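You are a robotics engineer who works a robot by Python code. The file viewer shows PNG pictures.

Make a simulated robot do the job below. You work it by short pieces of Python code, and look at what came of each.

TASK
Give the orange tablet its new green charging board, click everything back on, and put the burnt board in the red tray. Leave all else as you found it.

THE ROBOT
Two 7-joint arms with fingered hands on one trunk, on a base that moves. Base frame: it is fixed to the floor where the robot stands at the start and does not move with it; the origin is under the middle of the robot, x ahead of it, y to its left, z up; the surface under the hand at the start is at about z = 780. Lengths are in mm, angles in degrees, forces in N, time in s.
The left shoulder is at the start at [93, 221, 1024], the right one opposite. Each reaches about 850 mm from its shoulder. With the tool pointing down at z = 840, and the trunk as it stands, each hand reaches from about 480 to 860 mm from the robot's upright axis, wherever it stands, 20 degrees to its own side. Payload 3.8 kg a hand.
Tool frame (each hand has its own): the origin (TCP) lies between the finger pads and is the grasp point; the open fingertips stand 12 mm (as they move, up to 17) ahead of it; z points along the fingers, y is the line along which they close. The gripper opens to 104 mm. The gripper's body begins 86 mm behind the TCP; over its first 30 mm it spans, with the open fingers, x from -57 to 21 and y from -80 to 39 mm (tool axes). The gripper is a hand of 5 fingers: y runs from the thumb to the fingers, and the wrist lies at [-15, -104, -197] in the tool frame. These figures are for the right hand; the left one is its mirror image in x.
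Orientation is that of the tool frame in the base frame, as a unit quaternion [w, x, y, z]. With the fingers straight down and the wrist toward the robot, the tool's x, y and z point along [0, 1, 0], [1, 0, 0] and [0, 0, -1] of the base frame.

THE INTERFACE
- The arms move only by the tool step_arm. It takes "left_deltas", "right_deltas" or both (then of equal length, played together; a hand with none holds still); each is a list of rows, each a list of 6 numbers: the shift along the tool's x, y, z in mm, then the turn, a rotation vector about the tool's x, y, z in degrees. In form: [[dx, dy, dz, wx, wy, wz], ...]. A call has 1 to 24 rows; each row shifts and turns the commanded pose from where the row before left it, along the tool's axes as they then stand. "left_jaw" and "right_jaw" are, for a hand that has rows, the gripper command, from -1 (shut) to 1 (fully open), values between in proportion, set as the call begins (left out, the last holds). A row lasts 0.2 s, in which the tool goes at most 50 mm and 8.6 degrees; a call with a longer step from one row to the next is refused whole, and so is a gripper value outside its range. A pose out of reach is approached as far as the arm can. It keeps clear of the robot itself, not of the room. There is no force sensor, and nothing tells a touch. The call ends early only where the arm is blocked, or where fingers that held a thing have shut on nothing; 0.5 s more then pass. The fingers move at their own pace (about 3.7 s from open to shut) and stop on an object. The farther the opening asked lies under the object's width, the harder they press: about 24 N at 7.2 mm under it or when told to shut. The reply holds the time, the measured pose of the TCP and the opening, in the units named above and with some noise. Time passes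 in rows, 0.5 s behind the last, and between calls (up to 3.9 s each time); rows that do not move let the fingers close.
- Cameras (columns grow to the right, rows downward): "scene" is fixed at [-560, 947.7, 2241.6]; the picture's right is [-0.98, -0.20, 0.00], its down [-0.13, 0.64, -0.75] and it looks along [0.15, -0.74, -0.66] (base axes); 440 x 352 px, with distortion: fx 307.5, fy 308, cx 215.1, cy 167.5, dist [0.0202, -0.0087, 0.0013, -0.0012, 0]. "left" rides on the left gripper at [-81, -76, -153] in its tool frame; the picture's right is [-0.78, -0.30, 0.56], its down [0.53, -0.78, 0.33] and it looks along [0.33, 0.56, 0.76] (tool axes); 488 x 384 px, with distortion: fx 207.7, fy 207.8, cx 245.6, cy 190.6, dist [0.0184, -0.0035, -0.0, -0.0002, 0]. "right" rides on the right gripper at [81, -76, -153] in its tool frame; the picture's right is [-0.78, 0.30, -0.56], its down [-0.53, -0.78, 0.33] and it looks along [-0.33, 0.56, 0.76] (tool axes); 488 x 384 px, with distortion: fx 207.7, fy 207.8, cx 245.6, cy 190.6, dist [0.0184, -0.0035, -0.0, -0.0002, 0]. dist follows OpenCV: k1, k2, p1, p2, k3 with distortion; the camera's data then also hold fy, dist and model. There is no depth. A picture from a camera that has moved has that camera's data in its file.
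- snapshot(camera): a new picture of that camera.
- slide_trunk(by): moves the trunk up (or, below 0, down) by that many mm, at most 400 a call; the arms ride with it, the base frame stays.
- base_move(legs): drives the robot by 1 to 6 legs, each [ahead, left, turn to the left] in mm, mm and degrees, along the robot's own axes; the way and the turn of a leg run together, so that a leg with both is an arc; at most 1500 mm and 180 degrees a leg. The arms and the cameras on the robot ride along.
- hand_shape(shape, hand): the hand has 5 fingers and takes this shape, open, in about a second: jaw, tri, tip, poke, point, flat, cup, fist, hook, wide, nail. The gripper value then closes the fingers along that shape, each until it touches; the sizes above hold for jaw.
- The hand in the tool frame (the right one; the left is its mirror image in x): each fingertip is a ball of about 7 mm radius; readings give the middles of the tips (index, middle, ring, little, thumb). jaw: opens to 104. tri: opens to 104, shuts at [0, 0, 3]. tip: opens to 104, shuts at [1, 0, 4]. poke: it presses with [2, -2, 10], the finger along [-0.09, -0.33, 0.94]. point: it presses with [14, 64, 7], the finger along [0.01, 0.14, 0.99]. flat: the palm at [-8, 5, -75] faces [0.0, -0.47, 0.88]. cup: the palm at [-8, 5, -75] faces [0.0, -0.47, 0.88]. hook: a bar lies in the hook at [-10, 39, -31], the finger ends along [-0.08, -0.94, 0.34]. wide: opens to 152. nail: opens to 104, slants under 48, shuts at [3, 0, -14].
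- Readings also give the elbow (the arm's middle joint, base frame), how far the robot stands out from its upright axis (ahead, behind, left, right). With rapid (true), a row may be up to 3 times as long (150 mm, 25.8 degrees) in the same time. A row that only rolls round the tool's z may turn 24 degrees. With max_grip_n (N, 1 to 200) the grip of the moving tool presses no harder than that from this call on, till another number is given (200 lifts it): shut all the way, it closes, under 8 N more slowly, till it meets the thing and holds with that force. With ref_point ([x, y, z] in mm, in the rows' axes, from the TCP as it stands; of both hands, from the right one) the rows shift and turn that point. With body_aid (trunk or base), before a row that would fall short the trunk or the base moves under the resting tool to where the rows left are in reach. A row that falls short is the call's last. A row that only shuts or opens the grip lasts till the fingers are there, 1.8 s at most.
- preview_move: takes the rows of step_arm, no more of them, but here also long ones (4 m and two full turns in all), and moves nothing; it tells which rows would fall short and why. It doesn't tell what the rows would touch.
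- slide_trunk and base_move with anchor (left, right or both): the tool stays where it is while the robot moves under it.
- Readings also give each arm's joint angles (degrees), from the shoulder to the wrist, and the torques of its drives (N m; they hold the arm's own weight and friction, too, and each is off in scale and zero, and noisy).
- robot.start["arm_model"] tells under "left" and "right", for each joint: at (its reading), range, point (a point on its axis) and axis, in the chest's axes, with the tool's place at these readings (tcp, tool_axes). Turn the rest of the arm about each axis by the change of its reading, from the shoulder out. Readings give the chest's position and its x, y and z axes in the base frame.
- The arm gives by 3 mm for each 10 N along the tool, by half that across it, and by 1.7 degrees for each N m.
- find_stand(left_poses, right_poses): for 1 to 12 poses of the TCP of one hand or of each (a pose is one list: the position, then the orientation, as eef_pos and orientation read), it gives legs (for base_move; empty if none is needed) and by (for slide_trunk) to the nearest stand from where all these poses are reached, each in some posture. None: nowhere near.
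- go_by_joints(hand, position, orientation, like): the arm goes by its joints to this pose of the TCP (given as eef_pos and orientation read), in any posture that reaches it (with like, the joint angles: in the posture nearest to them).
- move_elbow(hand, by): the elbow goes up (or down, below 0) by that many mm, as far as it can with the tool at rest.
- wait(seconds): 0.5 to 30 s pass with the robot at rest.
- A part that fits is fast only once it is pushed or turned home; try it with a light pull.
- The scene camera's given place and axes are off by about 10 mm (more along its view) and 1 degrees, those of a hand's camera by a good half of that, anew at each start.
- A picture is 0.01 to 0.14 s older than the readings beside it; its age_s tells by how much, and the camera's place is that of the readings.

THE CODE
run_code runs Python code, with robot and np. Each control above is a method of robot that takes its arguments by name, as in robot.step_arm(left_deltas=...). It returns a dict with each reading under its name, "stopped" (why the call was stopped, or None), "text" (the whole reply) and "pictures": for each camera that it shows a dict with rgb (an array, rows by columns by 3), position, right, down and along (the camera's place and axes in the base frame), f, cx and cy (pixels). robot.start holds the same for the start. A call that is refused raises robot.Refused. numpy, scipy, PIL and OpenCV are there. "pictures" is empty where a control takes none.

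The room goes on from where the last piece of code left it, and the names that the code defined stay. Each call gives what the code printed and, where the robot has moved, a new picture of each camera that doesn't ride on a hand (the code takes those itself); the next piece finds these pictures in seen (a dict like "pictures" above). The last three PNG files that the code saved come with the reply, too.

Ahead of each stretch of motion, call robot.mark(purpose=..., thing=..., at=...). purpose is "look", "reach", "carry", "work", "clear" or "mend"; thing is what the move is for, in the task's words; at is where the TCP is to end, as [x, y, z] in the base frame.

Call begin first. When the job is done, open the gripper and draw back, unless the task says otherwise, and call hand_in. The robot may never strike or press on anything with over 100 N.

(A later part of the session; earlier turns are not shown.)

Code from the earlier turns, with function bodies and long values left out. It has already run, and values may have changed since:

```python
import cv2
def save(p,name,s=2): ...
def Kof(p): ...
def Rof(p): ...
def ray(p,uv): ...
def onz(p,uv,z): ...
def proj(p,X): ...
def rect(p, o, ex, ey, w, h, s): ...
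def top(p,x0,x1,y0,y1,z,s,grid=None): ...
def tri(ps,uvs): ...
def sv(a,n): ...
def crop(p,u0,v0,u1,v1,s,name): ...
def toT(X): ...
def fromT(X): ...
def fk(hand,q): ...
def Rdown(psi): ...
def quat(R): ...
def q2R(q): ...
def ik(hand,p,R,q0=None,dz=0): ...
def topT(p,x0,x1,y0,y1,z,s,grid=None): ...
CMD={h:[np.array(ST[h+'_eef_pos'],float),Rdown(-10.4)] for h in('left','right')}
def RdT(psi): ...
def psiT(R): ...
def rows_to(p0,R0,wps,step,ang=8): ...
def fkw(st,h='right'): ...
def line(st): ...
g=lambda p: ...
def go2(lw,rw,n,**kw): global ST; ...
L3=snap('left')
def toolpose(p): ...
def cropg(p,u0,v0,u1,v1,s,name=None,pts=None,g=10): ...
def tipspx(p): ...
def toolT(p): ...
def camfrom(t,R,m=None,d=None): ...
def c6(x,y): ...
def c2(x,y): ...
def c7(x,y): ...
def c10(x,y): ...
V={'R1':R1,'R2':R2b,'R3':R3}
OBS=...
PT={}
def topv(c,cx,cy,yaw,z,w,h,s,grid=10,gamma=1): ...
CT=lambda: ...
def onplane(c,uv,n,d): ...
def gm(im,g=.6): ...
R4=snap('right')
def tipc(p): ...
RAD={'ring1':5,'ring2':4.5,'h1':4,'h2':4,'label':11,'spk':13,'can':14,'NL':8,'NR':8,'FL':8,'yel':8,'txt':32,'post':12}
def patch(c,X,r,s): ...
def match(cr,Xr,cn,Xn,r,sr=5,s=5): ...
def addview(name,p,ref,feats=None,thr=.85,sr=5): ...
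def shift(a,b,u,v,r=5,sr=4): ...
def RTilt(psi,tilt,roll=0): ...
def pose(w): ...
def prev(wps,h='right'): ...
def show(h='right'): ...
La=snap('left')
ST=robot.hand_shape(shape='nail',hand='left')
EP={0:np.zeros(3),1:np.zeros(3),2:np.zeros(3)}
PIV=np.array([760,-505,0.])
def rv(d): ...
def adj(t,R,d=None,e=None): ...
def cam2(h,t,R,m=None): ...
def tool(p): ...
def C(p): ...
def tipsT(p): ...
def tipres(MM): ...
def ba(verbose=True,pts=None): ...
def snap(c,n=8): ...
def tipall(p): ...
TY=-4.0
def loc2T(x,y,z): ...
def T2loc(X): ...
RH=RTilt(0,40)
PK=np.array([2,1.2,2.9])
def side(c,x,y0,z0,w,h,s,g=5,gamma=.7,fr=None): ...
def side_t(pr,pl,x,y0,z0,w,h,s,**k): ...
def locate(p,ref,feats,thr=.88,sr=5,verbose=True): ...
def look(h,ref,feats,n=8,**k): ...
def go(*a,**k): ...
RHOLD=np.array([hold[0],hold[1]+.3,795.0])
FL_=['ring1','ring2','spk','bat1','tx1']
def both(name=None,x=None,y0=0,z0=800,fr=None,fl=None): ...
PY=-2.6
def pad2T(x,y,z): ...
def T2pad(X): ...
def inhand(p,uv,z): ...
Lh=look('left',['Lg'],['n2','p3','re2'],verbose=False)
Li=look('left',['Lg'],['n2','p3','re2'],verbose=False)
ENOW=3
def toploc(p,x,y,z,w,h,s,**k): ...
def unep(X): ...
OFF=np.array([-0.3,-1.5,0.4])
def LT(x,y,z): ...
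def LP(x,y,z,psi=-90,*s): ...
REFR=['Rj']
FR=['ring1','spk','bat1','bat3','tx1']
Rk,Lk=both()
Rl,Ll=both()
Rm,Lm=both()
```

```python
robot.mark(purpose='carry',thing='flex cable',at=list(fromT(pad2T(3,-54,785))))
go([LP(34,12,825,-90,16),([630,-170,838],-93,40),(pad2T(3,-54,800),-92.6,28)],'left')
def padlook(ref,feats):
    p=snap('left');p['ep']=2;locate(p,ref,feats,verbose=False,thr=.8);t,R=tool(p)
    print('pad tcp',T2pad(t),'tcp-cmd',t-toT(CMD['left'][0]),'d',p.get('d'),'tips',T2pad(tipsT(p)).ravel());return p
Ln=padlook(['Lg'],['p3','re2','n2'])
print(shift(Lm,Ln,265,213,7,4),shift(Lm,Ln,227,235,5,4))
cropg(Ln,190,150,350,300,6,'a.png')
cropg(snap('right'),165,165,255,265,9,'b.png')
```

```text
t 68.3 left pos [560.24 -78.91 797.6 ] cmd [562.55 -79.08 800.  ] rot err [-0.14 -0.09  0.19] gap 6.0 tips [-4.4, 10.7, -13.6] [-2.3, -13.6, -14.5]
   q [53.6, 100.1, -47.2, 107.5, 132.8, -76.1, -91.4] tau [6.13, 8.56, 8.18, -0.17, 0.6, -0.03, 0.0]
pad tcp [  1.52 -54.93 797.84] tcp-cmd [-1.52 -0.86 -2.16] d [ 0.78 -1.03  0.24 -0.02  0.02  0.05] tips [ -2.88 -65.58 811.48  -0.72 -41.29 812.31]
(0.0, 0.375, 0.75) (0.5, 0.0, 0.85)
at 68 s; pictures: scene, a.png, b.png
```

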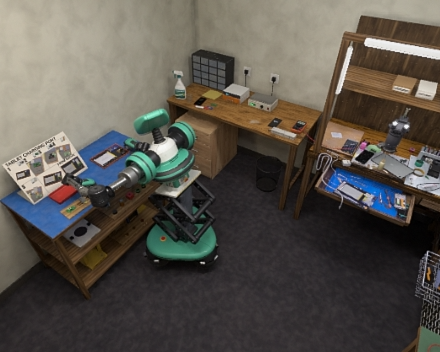

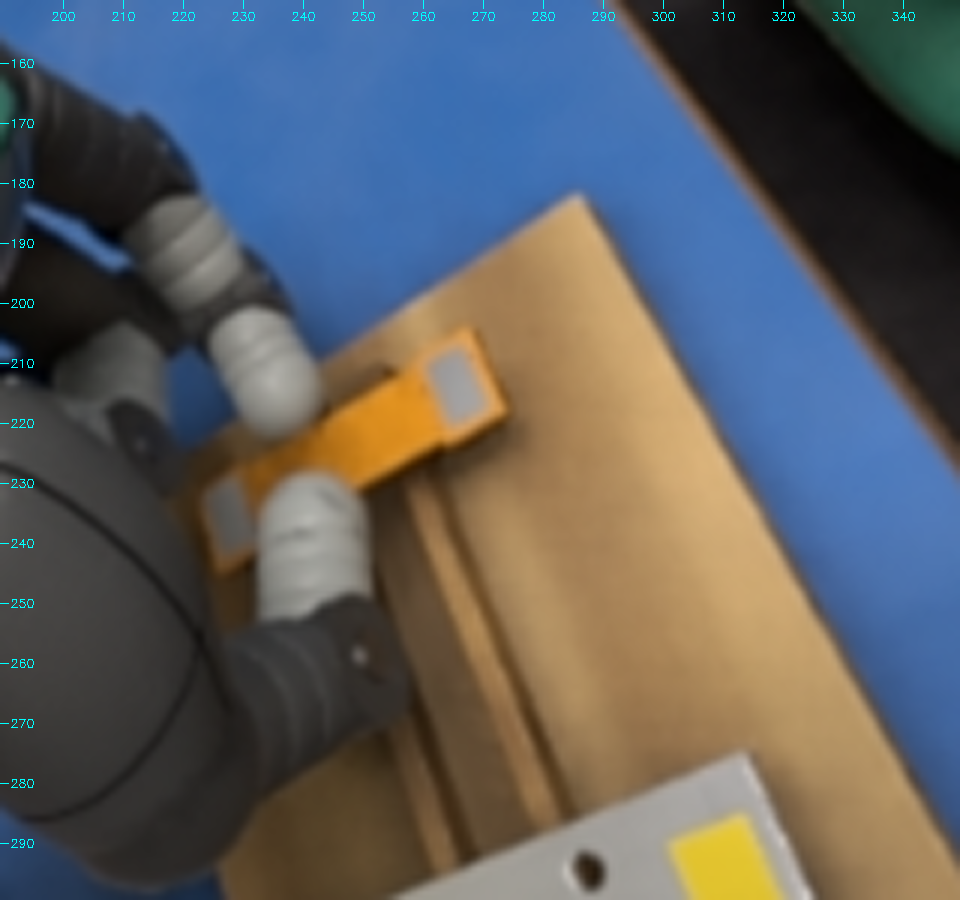

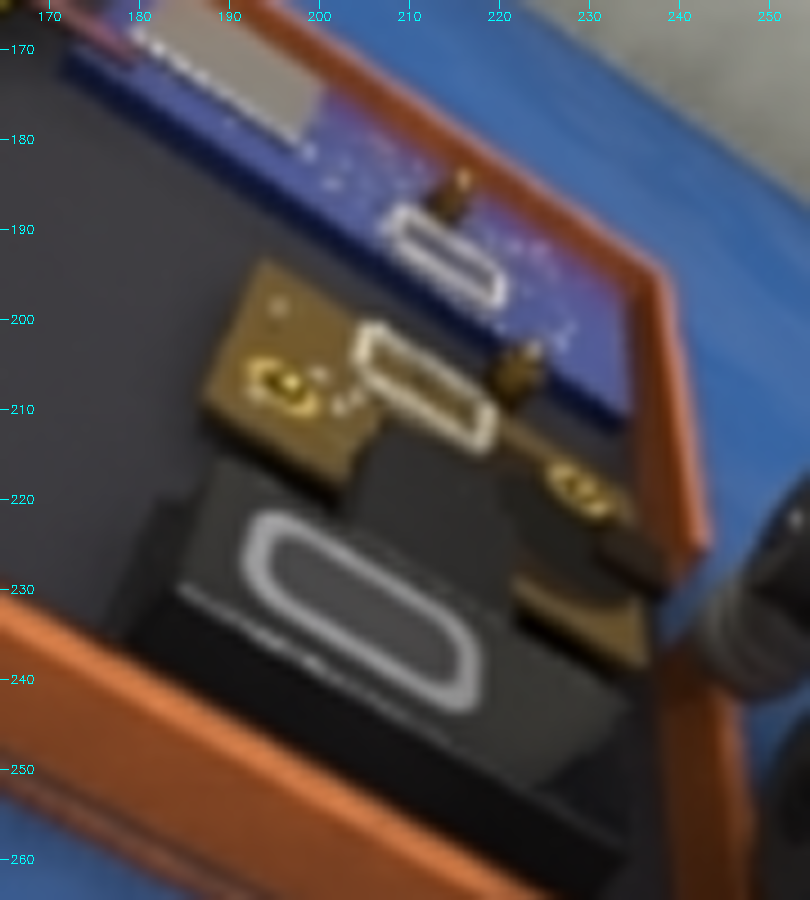

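```python
go([(pad2T(3.8,-53,791),-92.6,5),(pad2T(3.8,-53,786.7),-92.6,2.2)],'left')
Lo=padlook(['Lg'],['p3','re2','n2'])
print(shift(Ln,Lo,265,213,7,4),shift(Ln,Lo,227,235,5,4))
cropg(Lo,190,150,350,300,6,'a.png')
```

```text
t 69.6 left pos [561.43 -78.64 788.2 ] cmd [563.39 -78.12 786.7 ] rot err [0.14 0.09 0.08] gap 6.9 tips [-4.4, 10.7, -13.6] [-2.3, -13.6, -14.5]
   q [53.0, 99.3, -47.8, 107.0, 132.0, -75.1, -92.1] tau [5.06, 9.02, 6.11, 0.28, 0.27, 0.11, -0.15]
pad tcp [  3.3  -54.05 788.4 ] tcp-cmd [-0.54 -1.03  1.7 ] d [ 1.42 -0.51  0.2  -0.01  0.02  0.04] tips [ -1.12 -64.78 801.97   1.   -40.48 802.92]
(-0.625, 0.0, 0.92) (-0.375, -0.625, 0.96)
at 70 s; pictures: scene, a.png
```

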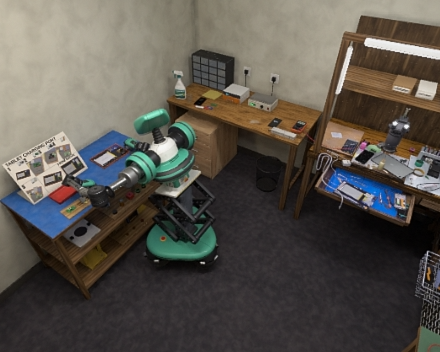

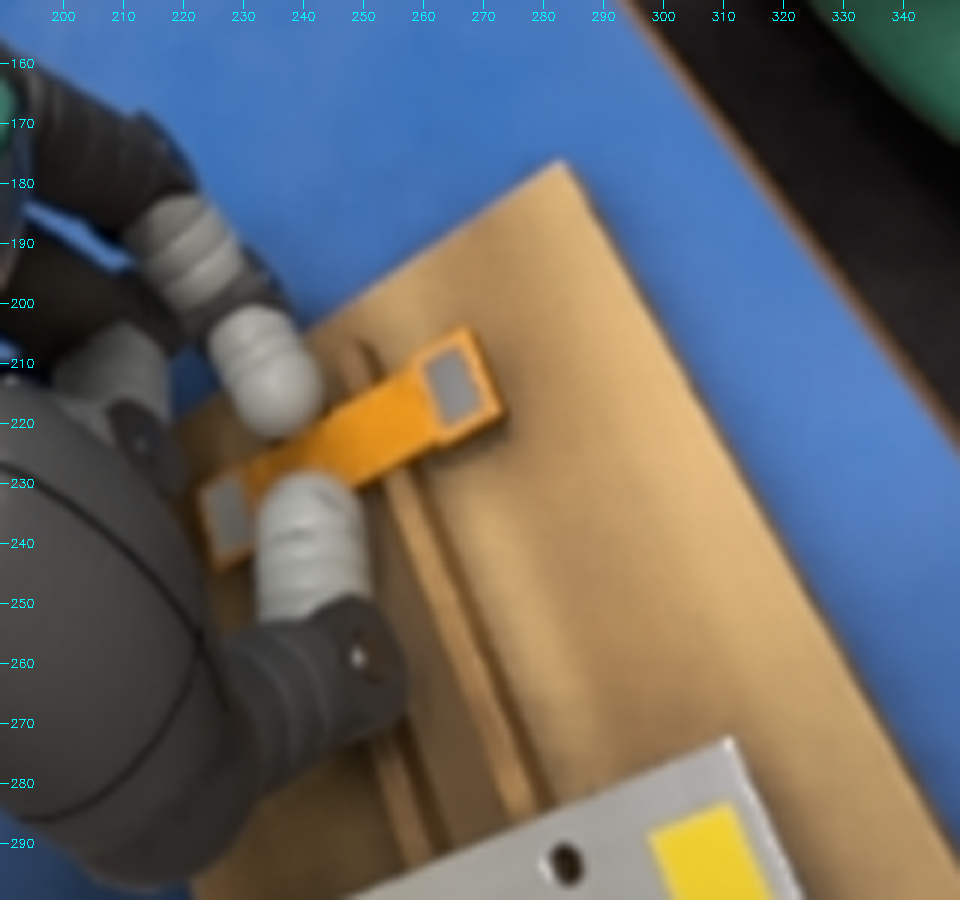

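```python
print('fingers',shift(Ln,Lo,232,208,6),shift(Ln,Lo,242,241,7))
for p_ in (Lh,Li,Ln,Lo): p_['ep']=2
def scanz(pa,uv,pb,r,zs):
    out=[]
    for z in zs:
        X=onz(C(pa),uv,z)[0];u,q=match(C(pa),X,C(pb),X,r,4)
        if u is not None: out.append((q,u))
    q,u=max(out,key=lambda a:a[0]);X,e=tri([C(pa),C(pb)],[uv,u]);return T2pad(X),e,q
print(scanz(Li,(267.5,211.3),Lo,11,[796]),scanz(Li,(267.5,211.3),Ln,11,[796]))
def toppad(p,x,y,z,w,h,s,**k): return topv(C(p),*pad2T(x,y,0)[:2],PY,z,w,h,s,**k)
sv(np.vstack([toppad(p_,0,0,794,170,40,7,grid=5) for p_ in (Lo,Li,La,L3)]),'a.png')
sv(np.hstack([cropg(p_,235,195,285,250,12) for p_ in (Ln,Lo)]),'b.png')
```

```text
fingers (0.0, -0.125, 0.99) (-0.375, 0.125, 0.99)
(array([-30.61,  20.68, 799.58]), [0.16136192637763508, 0.16136192637775199], 0.9033294320106506) (array([-30.5 ,  20.47, 799.16]), [0.12987140915141435, 0.12987140915151282], 0.8840330243110657)
at 70 s; pictures: a.png, b.png
```

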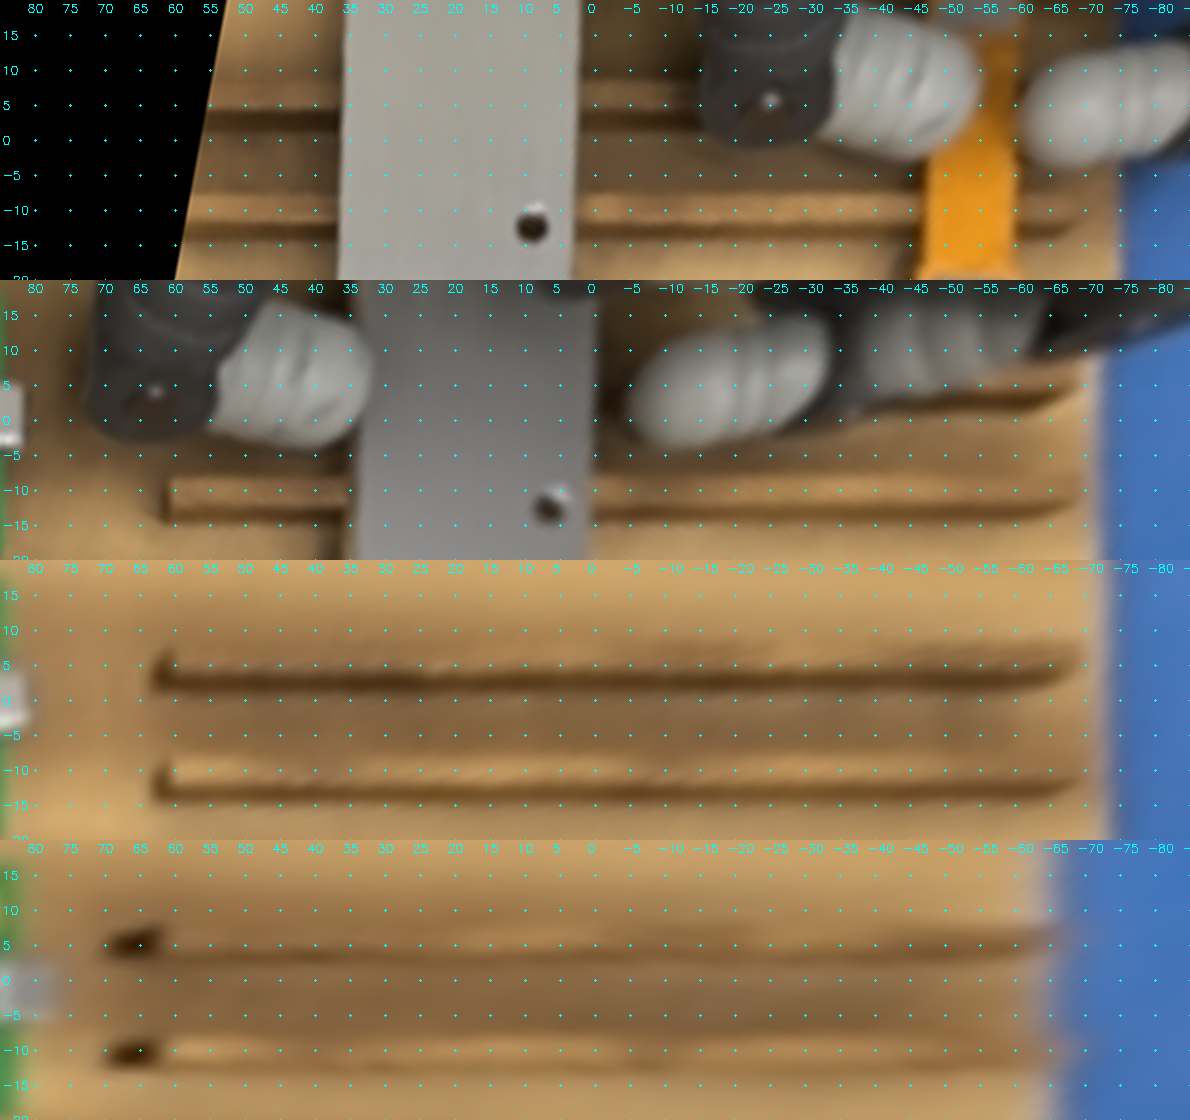

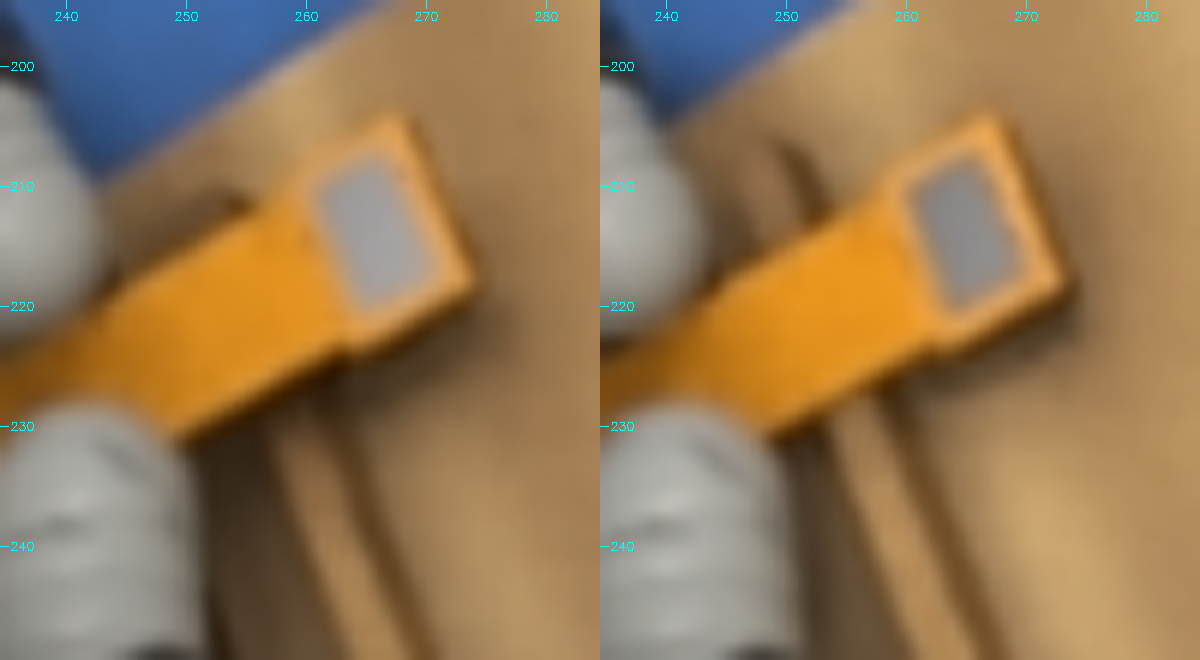

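```python
go([(pad2T(1.8,-53,790.5),-92.6,5),(pad2T(1.8,-53,786.7),-92.6,1.3)],'left')
Lp=padlook(['Lg'],['p3','re2','n2'])
print(shift(Ln,Lp,265,213,7,4),shift(Ln,Lp,227,235,5,4),'fingers',shift(Ln,Lp,232,208,6),shift(Ln,Lp,242,241,7))
cropg(Lp,190,150,350,300,6,'a.png')
```

```text
t 70.6 left pos [561.17 -78.53 787.7 ] cmd [561.39 -78.03 786.7 ] rot err [ 0.16  0.2  -0.03] gap 6.9 tips [-4.4, 10.7, -13.6] [-2.3, -13.6, -14.5]
   q [53.0, 99.9, -48.1, 107.5, 132.4, -74.7, -92.4] tau [3.65, 7.72, 5.6, 0.12, 0.05, 0.23, -0.22]
pad tcp [  1.11 -54.58 787.87] tcp-cmd [-0.76 -1.55  1.17] d [-0.53 -1.04  0.17 -0.01  0.02  0.02] tips [ -3.32 -65.32 801.42  -1.24 -41.02 802.4 ]
(-0.5, 0.5, 0.9) (-0.5, -0.875, 0.96) fingers (0.0, -0.125, 0.99) (-0.625, 0.25, 0.99)
at 71 s; pictures: scene, a.png
```

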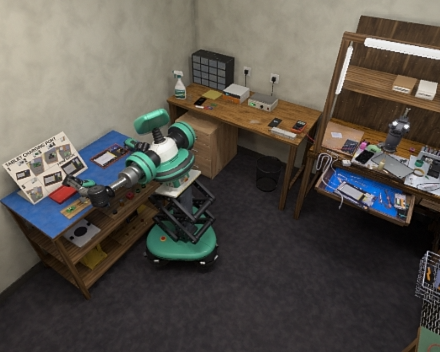

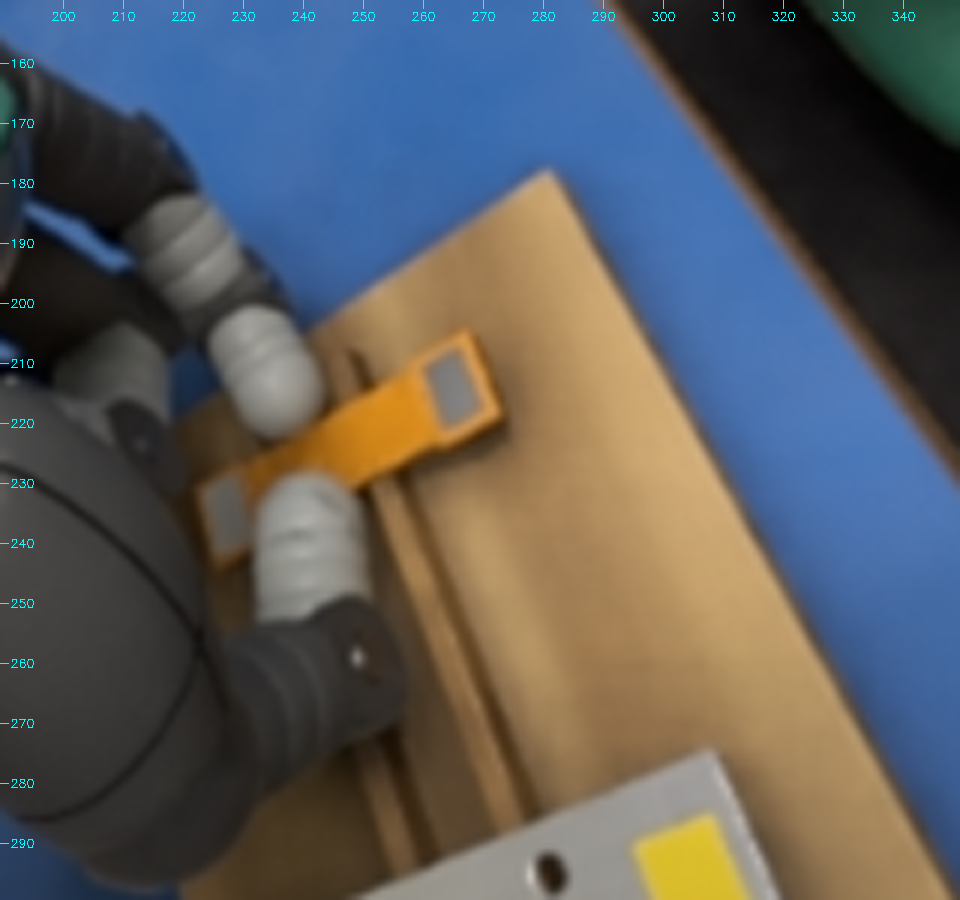

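```python
FP=np.array([600,-195,0.])
robot.mark(purpose='mend',thing='flex cable',at=list(fromT(FP+[0,0,776])))
go([(pad2T(1.8,-54,803),-92.6,9),(FP+[-4,10,800],-94,32),(FP+[0,0,782],-94,11),(FP+[0,0,777.2],-94,2.4)],'left')
Lq=snap('left');Lq['ep']=2
print(shift(Ln,Lq,265,213,7,4),shift(Ln,Lq,227,235,5,4),'fingers',shift(Ln,Lq,232,208,6),shift(Ln,Lq,242,241,7))
cropg(Lq,190,150,350,300,6,'a.png')
```

```text
t 72.9 left pos [ 600.15 -196.16  776.5 ] cmd [ 600.  -195.   777.2] rot err [-0.22  0.05  0.21] gap 5.4 tips [-5.0, 10.3, -13.0] [-2.1, -11.8, -15.8]
   q [58.9, 80.6, -46.9, 113.3, 116.3, -73.5, -70.1] tau [7.23, 6.63, 7.0, 1.41, 0.5, 0.29, -0.12]
(0.5, 1.5, 0.62) (0.0, -2.125, 0.88) fingers (1.25, -0.625, 0.99) (-0.125, -0.5, 0.96)
at 73 s; pictures: scene, a.png
```

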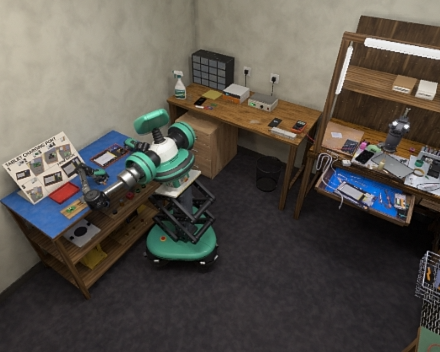

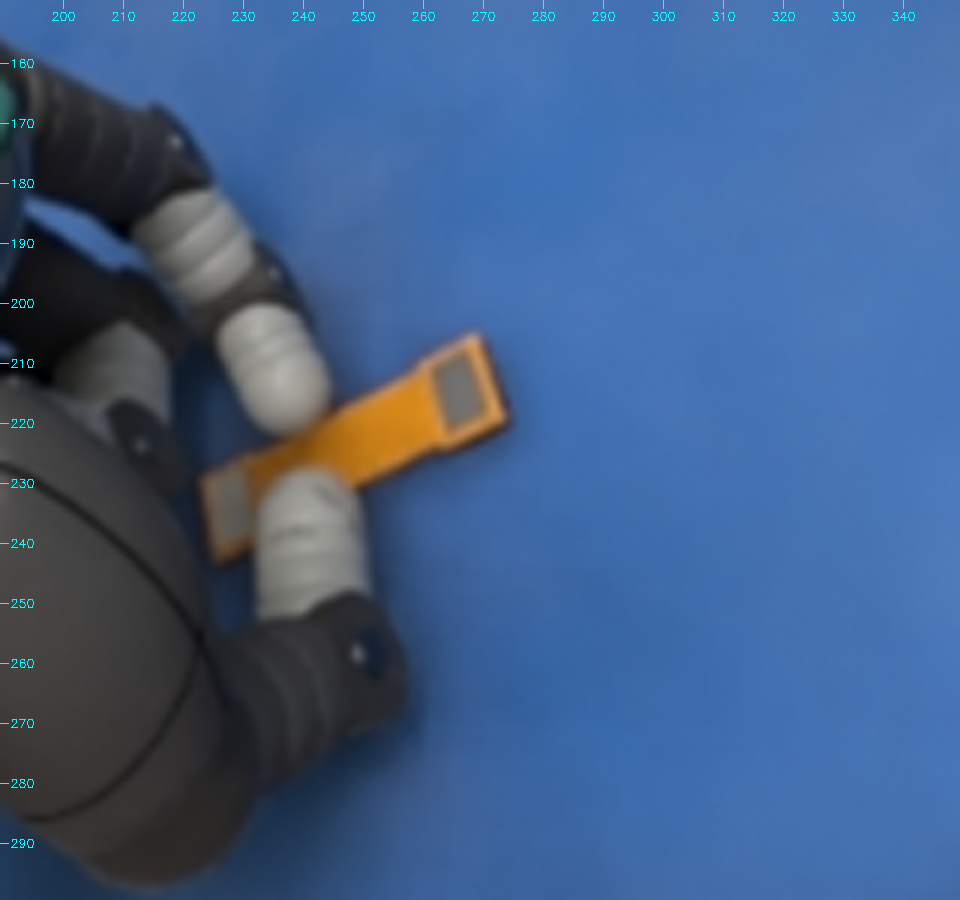

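```python
robot.mark(purpose='clear',thing='flex cable',at=list(fromT(FP+[0,0,800])))
go([(FP+[0,0,777.2],-94)],'left',gap=21)
Lr=snap('left');Lr['ep']=2
print(shift(Lq,Lr,265,214,7,4),shift(Lq,Lr,227,233,5,4))
cropg(Lr,190,150,350,300,6,'a.png')
RH2=RTilt(86,40)
hold2=unep(loc2T(42,-34,797.8))-RH2@PK;print(hold2)
wr=[(RHOLD+[0,-3,25],RH,13),(hold2+[-10,-20,35],RTilt(55,38)),(hold2+[0,0,8],RH2)]
prev(wr,'right')
sv(np.hstack([toploc(p_,-35,-5,790.7,80,80,8,grid=5,gamma=.55) for p_ in(Lk,R4)]),'b.png')
```

```text
t 74.4 left pos [ 599.5  -194.59  773.9 ] cmd [ 600.  -195.   777.2] rot err [-0.22  0.05  0.21] gap 21.9 tips [-1.2, 17.5, -13.7] [-1.9, -18.9, -15.1]
   q [58.8, 80.7, -46.9, 113.3, 116.3, -73.5, -70.1] tau [8.54, 6.56, 8.21, 1.39, 0.63, 0.28, -0.08]
(-0.5, -0.25, 0.98) (-0.25, 1.25, 0.89)
[ 803.11 -545.05  799.25]
every row is in reach
at 74 s; pictures: scene, a.png, b.png
```

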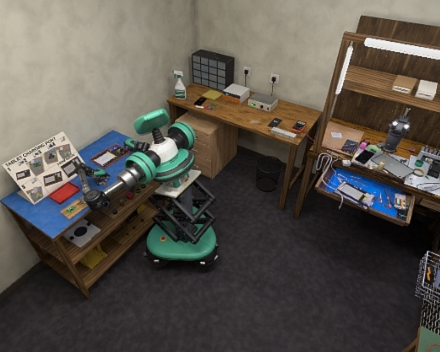

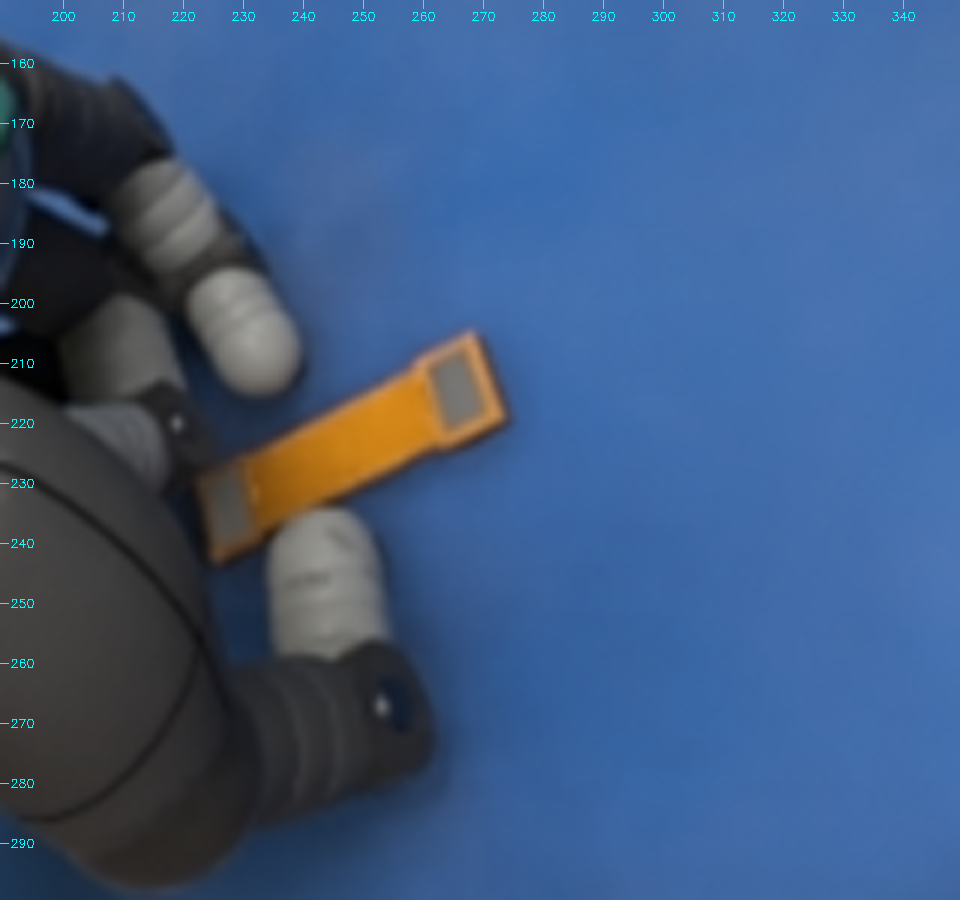

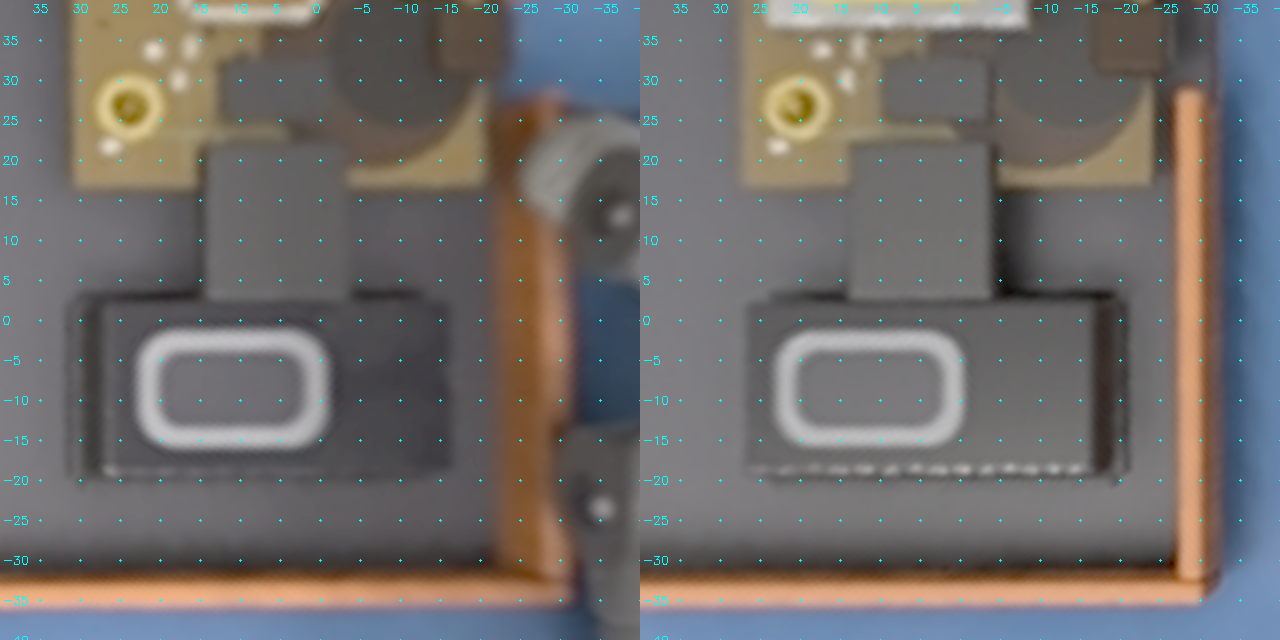

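```python
def gob(lw,rw,step=35,quiet=False,lgap=None,force=None,ldelay=0,rdelay=0):
    global ST
    D={};new={}
    for h,w,dl in(('left',lw,ldelay),('right',rw,rdelay)):
        D[h],p,R=rows_to(*CMD[h],[pose(a)+tuple(a[2:]) for a in w],step,8);new[h]=[p,R];D[h]=[[0.]*6]*dl+D[h]
    n=max(map(len,D.values()));print({h:len(D[h]) for h in D})
    for h in D: D[h]+=[[0.]*6]*(n-len(D[h]))
    kw={}
    if lgap is not None: kw['left_jaw']=lgap/52-1
    for i in range(0,n,24):
        ST=robot.step_arm(**{k+'_deltas':v[i:i+24] for k,v in D.items()},**kw);kw={}
        if ST['stopped']: print('STOPPED',ST['text']);break
    for k in D: CMD[k]=new[k] if not ST['stopped'] else [np.array(ST[k+'_eef_pos'],float),q2R(ST[k+'_orientation'])]
    if not quiet: show('left');show('right')
Rn=look('right',REFR,FR)
robot.mark(purpose='reach',thing='speaker',at=list(fromT(LT(-42,0,783))))
gob([(FP+[0,0,800],-94,8),([660,-330,835],-94,28),LP(-42,12,825,-90,24)],wr,lgap=42)
Ro=snap('right');Ls=snap('left')
REFL=['Lf','Lj','Ld'];locate(Ls,REFL,FL_)
addview('Ro',Ro,['R4','R3'],['ring1','ring2','spk','bat1','bat3','bat4','tx1','can'],.7)
save(Ro,'a.png');cropg(Ls,130,110,330,310,6,'b.png',proj(C(Ls),tipsT(Ro)));print(T2loc(tipsT(Ro)),toT(ST['right_elbow']))
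```

```text
right loc ['ring1', 'spk', 'bat1', 'bat3', 'tx1'] rms 0.08 d [-0.43 -0.9  -0.36 -0.12  0.08 -0.29] 
    tcp [-23.18 -35.85 798.64] tcp-cmd [-2.51  0.21  3.64] rot [-0.17 -0.06 -0.73] tips [-18.79 -33.1  796.97 -52.66 -31.44 827.27]
{'left': 17, 'right': 13}
t 78.3 left pos [ 718.97 -491.37  821.9 ] cmd [ 720.78 -489.27  824.6 ] rot err [0.39 0.15 0.01] gap 42.0 tips [-1.0, 27.8, -13.9] [-1.6, -28.1, -15.2]
   q [84.6, 22.1, -59.8, 84.3, 89.5, -79.2, -39.6] tau [15.24, -0.73, 8.04, 3.13, 0.35, 0.69, -0.04]
t 78.3 right pos [ 801.14 -545.76  804.5 ] cmd [ 803.11 -545.05  807.25] rot err [ 0.22 -0.21  0.23] gap 0.0 tips [2.6, 1.1, 3.2] [6.0, -3.9, -40.7]
   q [65.5, 29.2, -34.6, 63.6, 118.3, -74.7, -78.3] tau [14.9, 2.12, 4.5, 5.56, 0.8, 0.21, -0.03]
left loc ['spk', 'bat1', 'tx1'] rms 0.05 d [ 0.21  0.13 -1.03 -0.02  0.01 -0.1 ] 
    tcp [-43.27  11.45 820.87] tcp-cmd [-3.15 -1.3  -3.73] rot [ 0.35 -0.16 -0.38] tips [-44.36 -16.44 834.59 -44.85  39.45 836.25]
Ro ring1 x(0.52); ring2 0.71 [-1.1 -0.8]; spk 0.88 [-1.1 -0.4]; bat1 0.90 [-1.   0.1]; bat3 0.85 [-0.6  0.2]; bat4 x(0.00); tx1 0.82 [-0.9 -0.4]; can x(0.39)
[[ 39.49 -34.71 802.74]
 [ 35.76 -66.61 833.28]] [ 478.45 -805.96  865.7 ]
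at 78 s; pictures: scene, a.png, b.png
```

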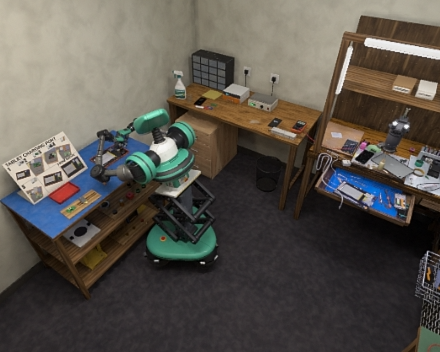

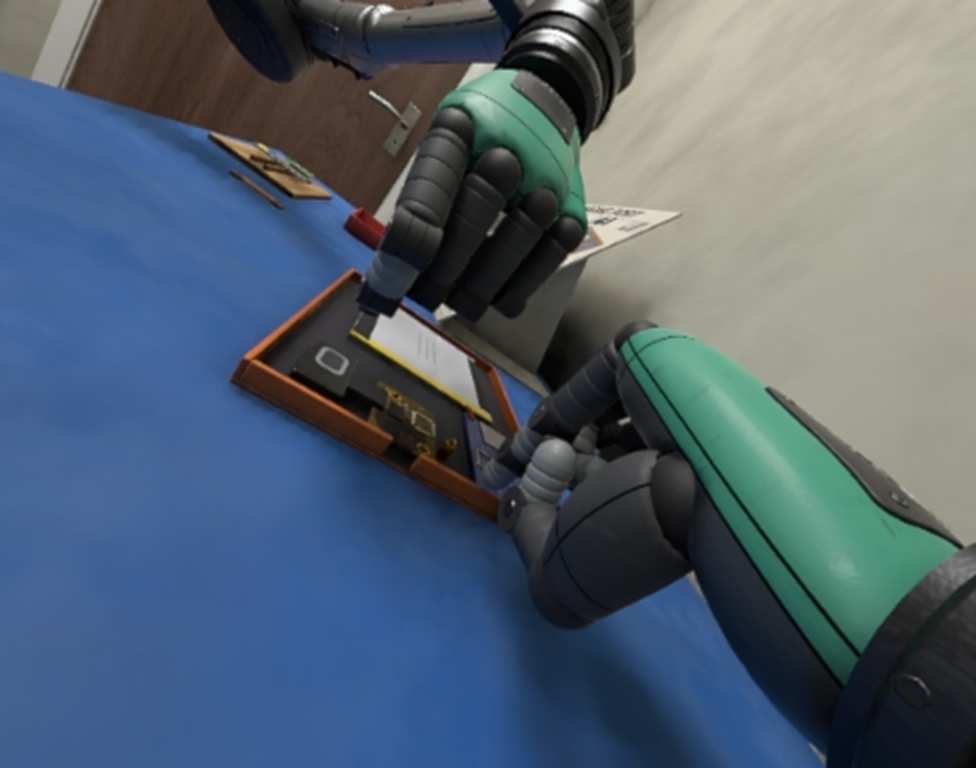

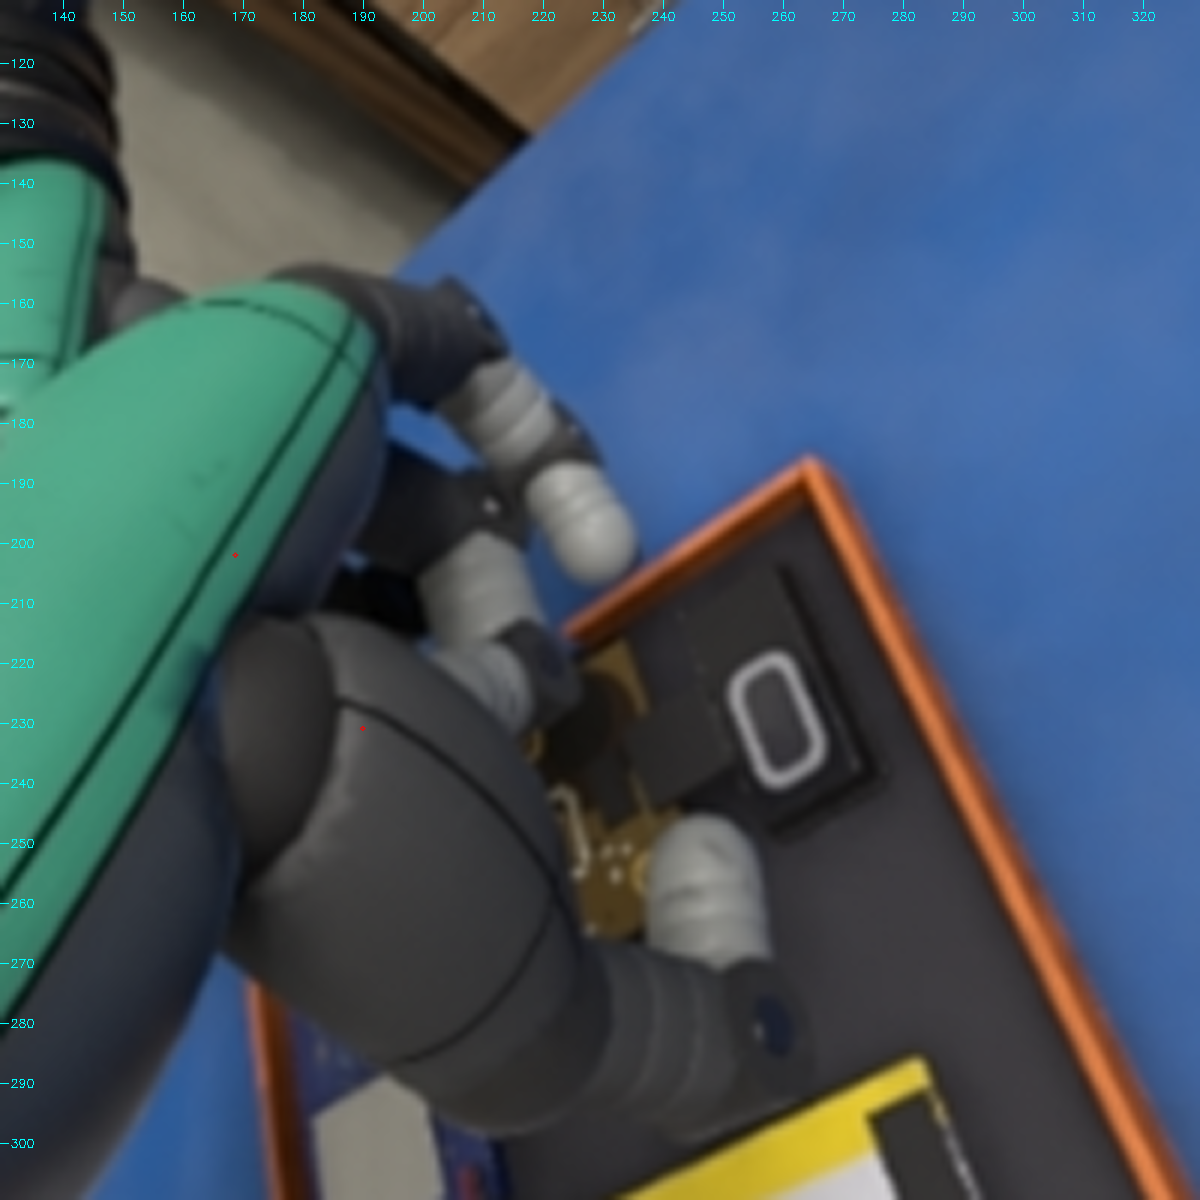

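```python
EP[4]=EP[3].copy();ENOW=4
for p_ in(Rn,Ro,Ls,Lm): p_['ep']=4
addview('Rn',Rn,['Rj'],['ring1','spk','bat1','bat3','tx1','can']);addview('Ls',Ls,REFL,['spk','bat1','tx1']);addview('Lm',Lm,REFL,FL_);addview('Lk',Lk,REFL,FL_+['f1']);addview('Ll',Ll,REFL,FL_+['f1'])
OBS['ring2'].pop('Ro')
ba(False,['spk','f1','f2','ring1','ring2']);print(T2loc(tipsT(Ro)),T2loc(tipsT(Ls)))
def curoff(p): return unep(tool(p)[0])-toT(CMD[p['cam']][0])
OFF=curoff(Ls);OFFR=curoff(Ro);print(OFF,OFFR)
RHOLD=unep(loc2T(42,-33.8,797-6.5))-RH2@np.array([2.3,1.1,3.0])-OFFR;print(RHOLD)
gob([LP(-42,0.8,803,-90,10),LP(-42,0.8,790,-90,5)],[(RHOLD+[0,0,8],RH2,3),(RHOLD,RH2,2.7)])
REFR=['Ro'];FR=['spk','bat1','bat3','tx1'];REFL=['Ls','Lf']
def side2(p,y,x0,z0,w,h,s,pl=None,**k):
    fr=lambda a,b,c: loc2T(-b,a,c)
    im=side(C(p),y,-x0,z0,w,h,s,fr=fr,**k)
    if pl is not None:
        for T in tipsT(pl):
            n=loc2T(0,1,0)-loc2T(0,0,0);q=T2loc(onplane(C(p),proj(C(p),T),n,n@loc2T(0,y,0))[0])
            cv2.circle(im,(int((q[0]-x0+w/2)*s),int((z0+h/2-q[2])*s)),3,(255,0,0),-1)
    return im
def both2(y,x0,z0=797,fr=None,fl=None,box=(190,150,350,290)):
    pr=look('right',REFR,fr or FR,verbose=False);pl=look('left',REFL,fl or FL_)
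    sv(np.vstack([side2(pr,y,x0,z0,96,56,10,pl),gm(cropg(pl,*box,6),.75)]),'a.png');return pr,pl
Rp,Lt=both2(-27,-35)
```

```text
Rn ring1 0.90 [ 0.4 -0.1]; spk 0.98 [-0.   0.2]; bat1 1.00 [ 0.2 -0.1]; bat3 1.00 [-0. -0.]; tx1 0.97 [ 0. -0.]; can 0.91 [0.2 0. ]
Ls spk 0.93 [-0.1 -0.2]; bat1 0.99 [0.1 0.2]; tx1 0.95 [-0.1 -0.2]
Lm ring1 0.98 [0.  0.8]; ring2 0.94 [0.2 0.3]; spk 1.00 [-0.  -0.3]; bat1 1.00 [0.2 0.2]; tx1 1.00 [-0.3 -0.6]
Lk ring1 0.98 [0.2 0.4]; ring2 0.92 [0.1 0.1]; spk 1.00 [-0.1 -0.1]; bat1 1.00 [0.2 0.3]; tx1 1.00 [-0.2 -0.4]; f1 0.94 [-0.3 -0.7]
Ll ring1 0.98 [0.2 0.5]; ring2 0.93 [0.2 0.2]; spk 1.00 [-0.2 -0.1]; bat1 1.00 [0.2 0.2]; tx1 0.88 [-2.1 -5.2]; f1 0.92 [-0.2 -0.6]
mount R [ 6.79  2.76  0.58 -0.27  0.29 -0.17] [0.45 0.37 0.52 0.1  0.09 0.1 ] 
      L [-2.49 -3.65 -8.05  0.62 -0.44  0.4 ] [0.68 0.54 0.55 0.12 0.16 0.09] 
 EP {0: array([ 1.17, -0.82,  0.02]), 1: array([0.03, 0.74, 0.02]), 2: array([0., 0., 0.]), 3: array([-1.19,  0.4 , -0.18]), 4: array([-1.67,  0.09, -0.38])}
ring1 [ 753.67 -486.95  787.15] [0.48 0.39 0.43] 19
ring2 [ 770.4  -525.6   786.85] [0.51 0.41 0.47] 13
spk [ 716.93 -496.22  790.82] [0.47 0.41 0.41] 24
f1 [ 770.27 -504.05  791.9 ] [0.55 0.47 0.58] 4
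f2 [ 812.61 -505.96  791.36] [0.76 0.53 0.66] 2
[[ 40.1  -35.04 803.12]
 [ 36.32 -66.97 833.61]] [[-44.57 -16.49 835.2 ]
 [-45.06  39.4  836.87]]
[-1.78 -1.69 -3.11] [-1.26 -0.62 -2.38]
[ 804.81 -543.77  794.47]
{'left': 6, 'right': 5}
t 79.9 left pos [ 720.16 -501.05  790.5 ] cmd [ 721.59 -499.94  793.11] rot err [0.14 0.09 0.23] gap 42.0 tips [-1.0, 27.8, -13.9] [-1.6, -28.1, -15.2]
   q [82.1, 20.5, -61.2, 82.4, 87.4, -76.5, -41.4] tau [15.69, -0.63, 7.75, 3.66, 0.38, 0.69, -0.05]
t 79.9 right pos [ 804.11 -544.31  797.5 ] cmd [ 804.81 -543.77  794.47] rot err [-0.19 -0.31  0.1 ] gap 0.0 tips [2.4, 2.0, 4.0] [6.0, -3.9, -40.7]
   q [65.5, 28.2, -34.4, 61.5, 118.2, -75.2, -80.0] tau [10.2, 2.3, 1.51, 3.59, -0.42, -0.08, -0.19]
no features
left loc ['bat1'] rms 0.01 d [ 0.56  0.08  0.13  0.02 -0.   -0.03] 
    tcp [-41.13   1.52 790.63] tcp-cmd [-2.51 -0.68 -2.49] rot [ 0.15 -0.1  -0.64] tips [-42.28 -26.31 804.45 -42.63  29.59 805.9 ]
at 80 s; pictures: scene, a.png
```

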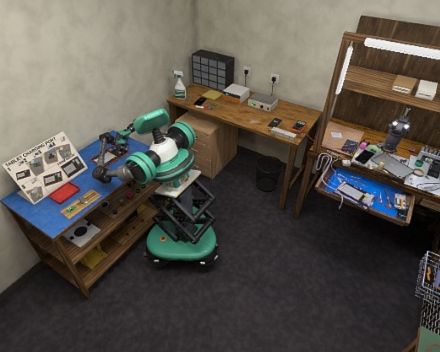

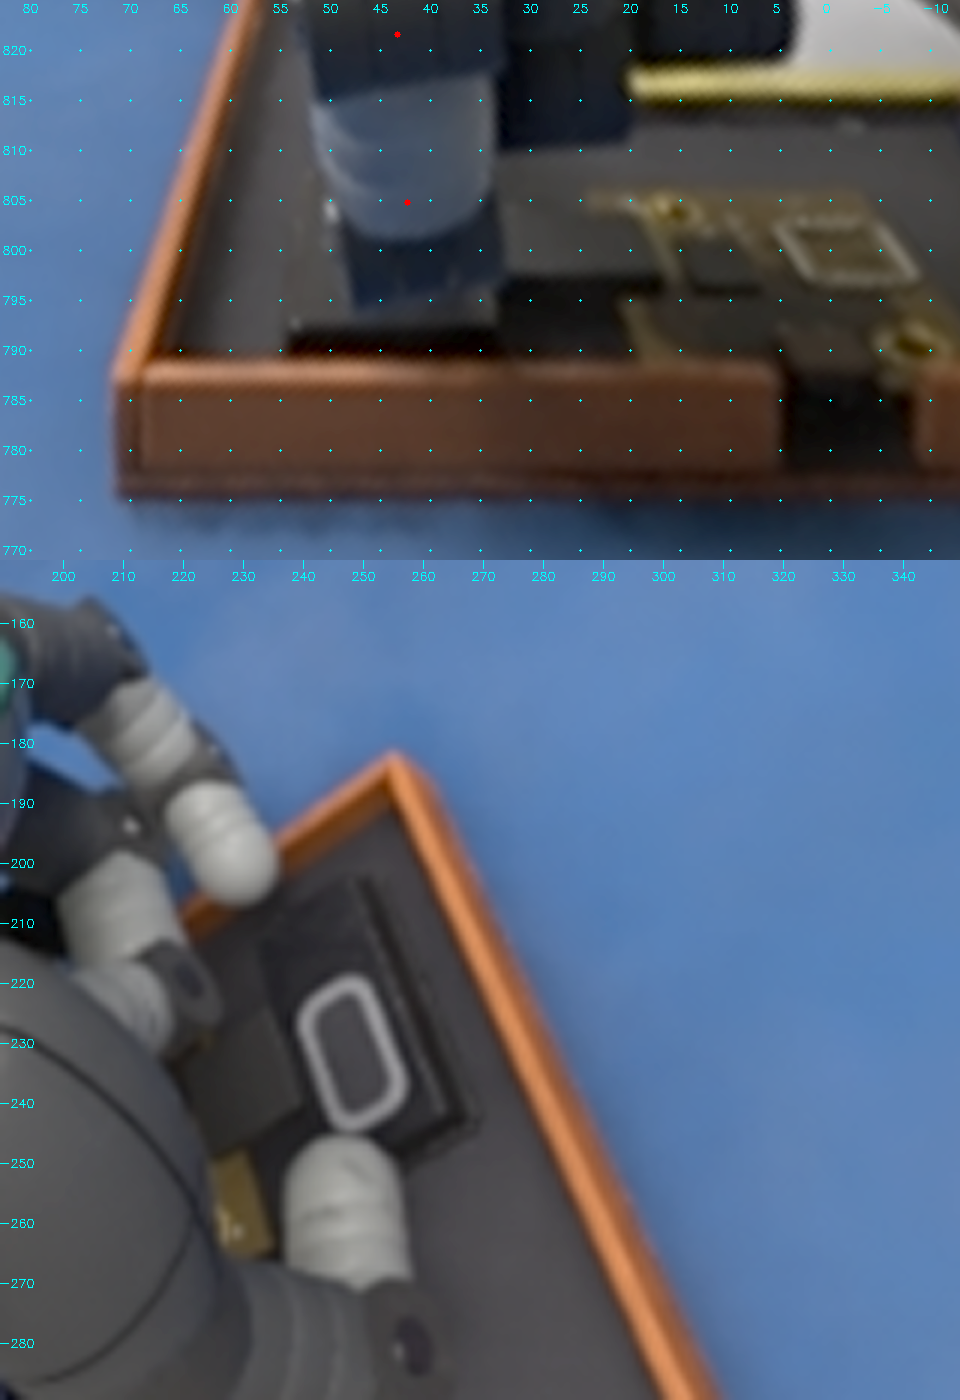

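```python
OBS['tx1'].pop('Ll')
def patch(c,X,r,s):
    rx,ry=(r,r) if np.isscalar(r) else r
    nx,ny=int(round(rx*s)),int(round(ry*s));j,i=np.meshgrid(np.arange(-nx,nx+1),np.arange(-ny,ny+1))
    P=np.array(X)+np.c_[j.ravel()/s,i.ravel()/s,np.zeros(j.size)]
    uv=proj(c,P).astype(np.float32).reshape(j.shape+(2,))
    return cv2.remap(c['rgbf'],uv[...,0],uv[...,1],cv2.INTER_CUBIC)
RAD['spk']=np.array([9.,12.])
def newfeat(n,X,v,r):
    PT[n]=np.array(X);OBS[n]={v:tuple(proj(C(V[v]),X)[0])};RAD[n]=r
newfeat('NRl',loc2T(-68.8,-33.8,790.5),'Ls',8);newfeat('yell',PT['yel']+[3,0,1],'Ls',8)
FL_=['ring1','ring2','spk','bat1','tx1','NRl','yell']
locate(Lt,REFL,FL_,thr=.8)
sv(np.hstack([toploc(Lt,-43,0,z,90,60,8,grid=5,gamma=.55) for z in(790.7,804.4)]),'a.png')
```

```text
left loc ['spk', 'bat1', 'NRl', 'yell'] rms 0.03 d [ 0.6   0.09  0.17 -0.02  0.01 -0.  ] 
    tcp [-41.09   1.54 790.67] tcp-cmd [-2.47 -0.66 -2.44] rot [ 0.11 -0.08 -0.61] tips [-42.22 -26.29 804.51 -42.6   29.61 805.93]
at 80 s; pictures: a.png
```

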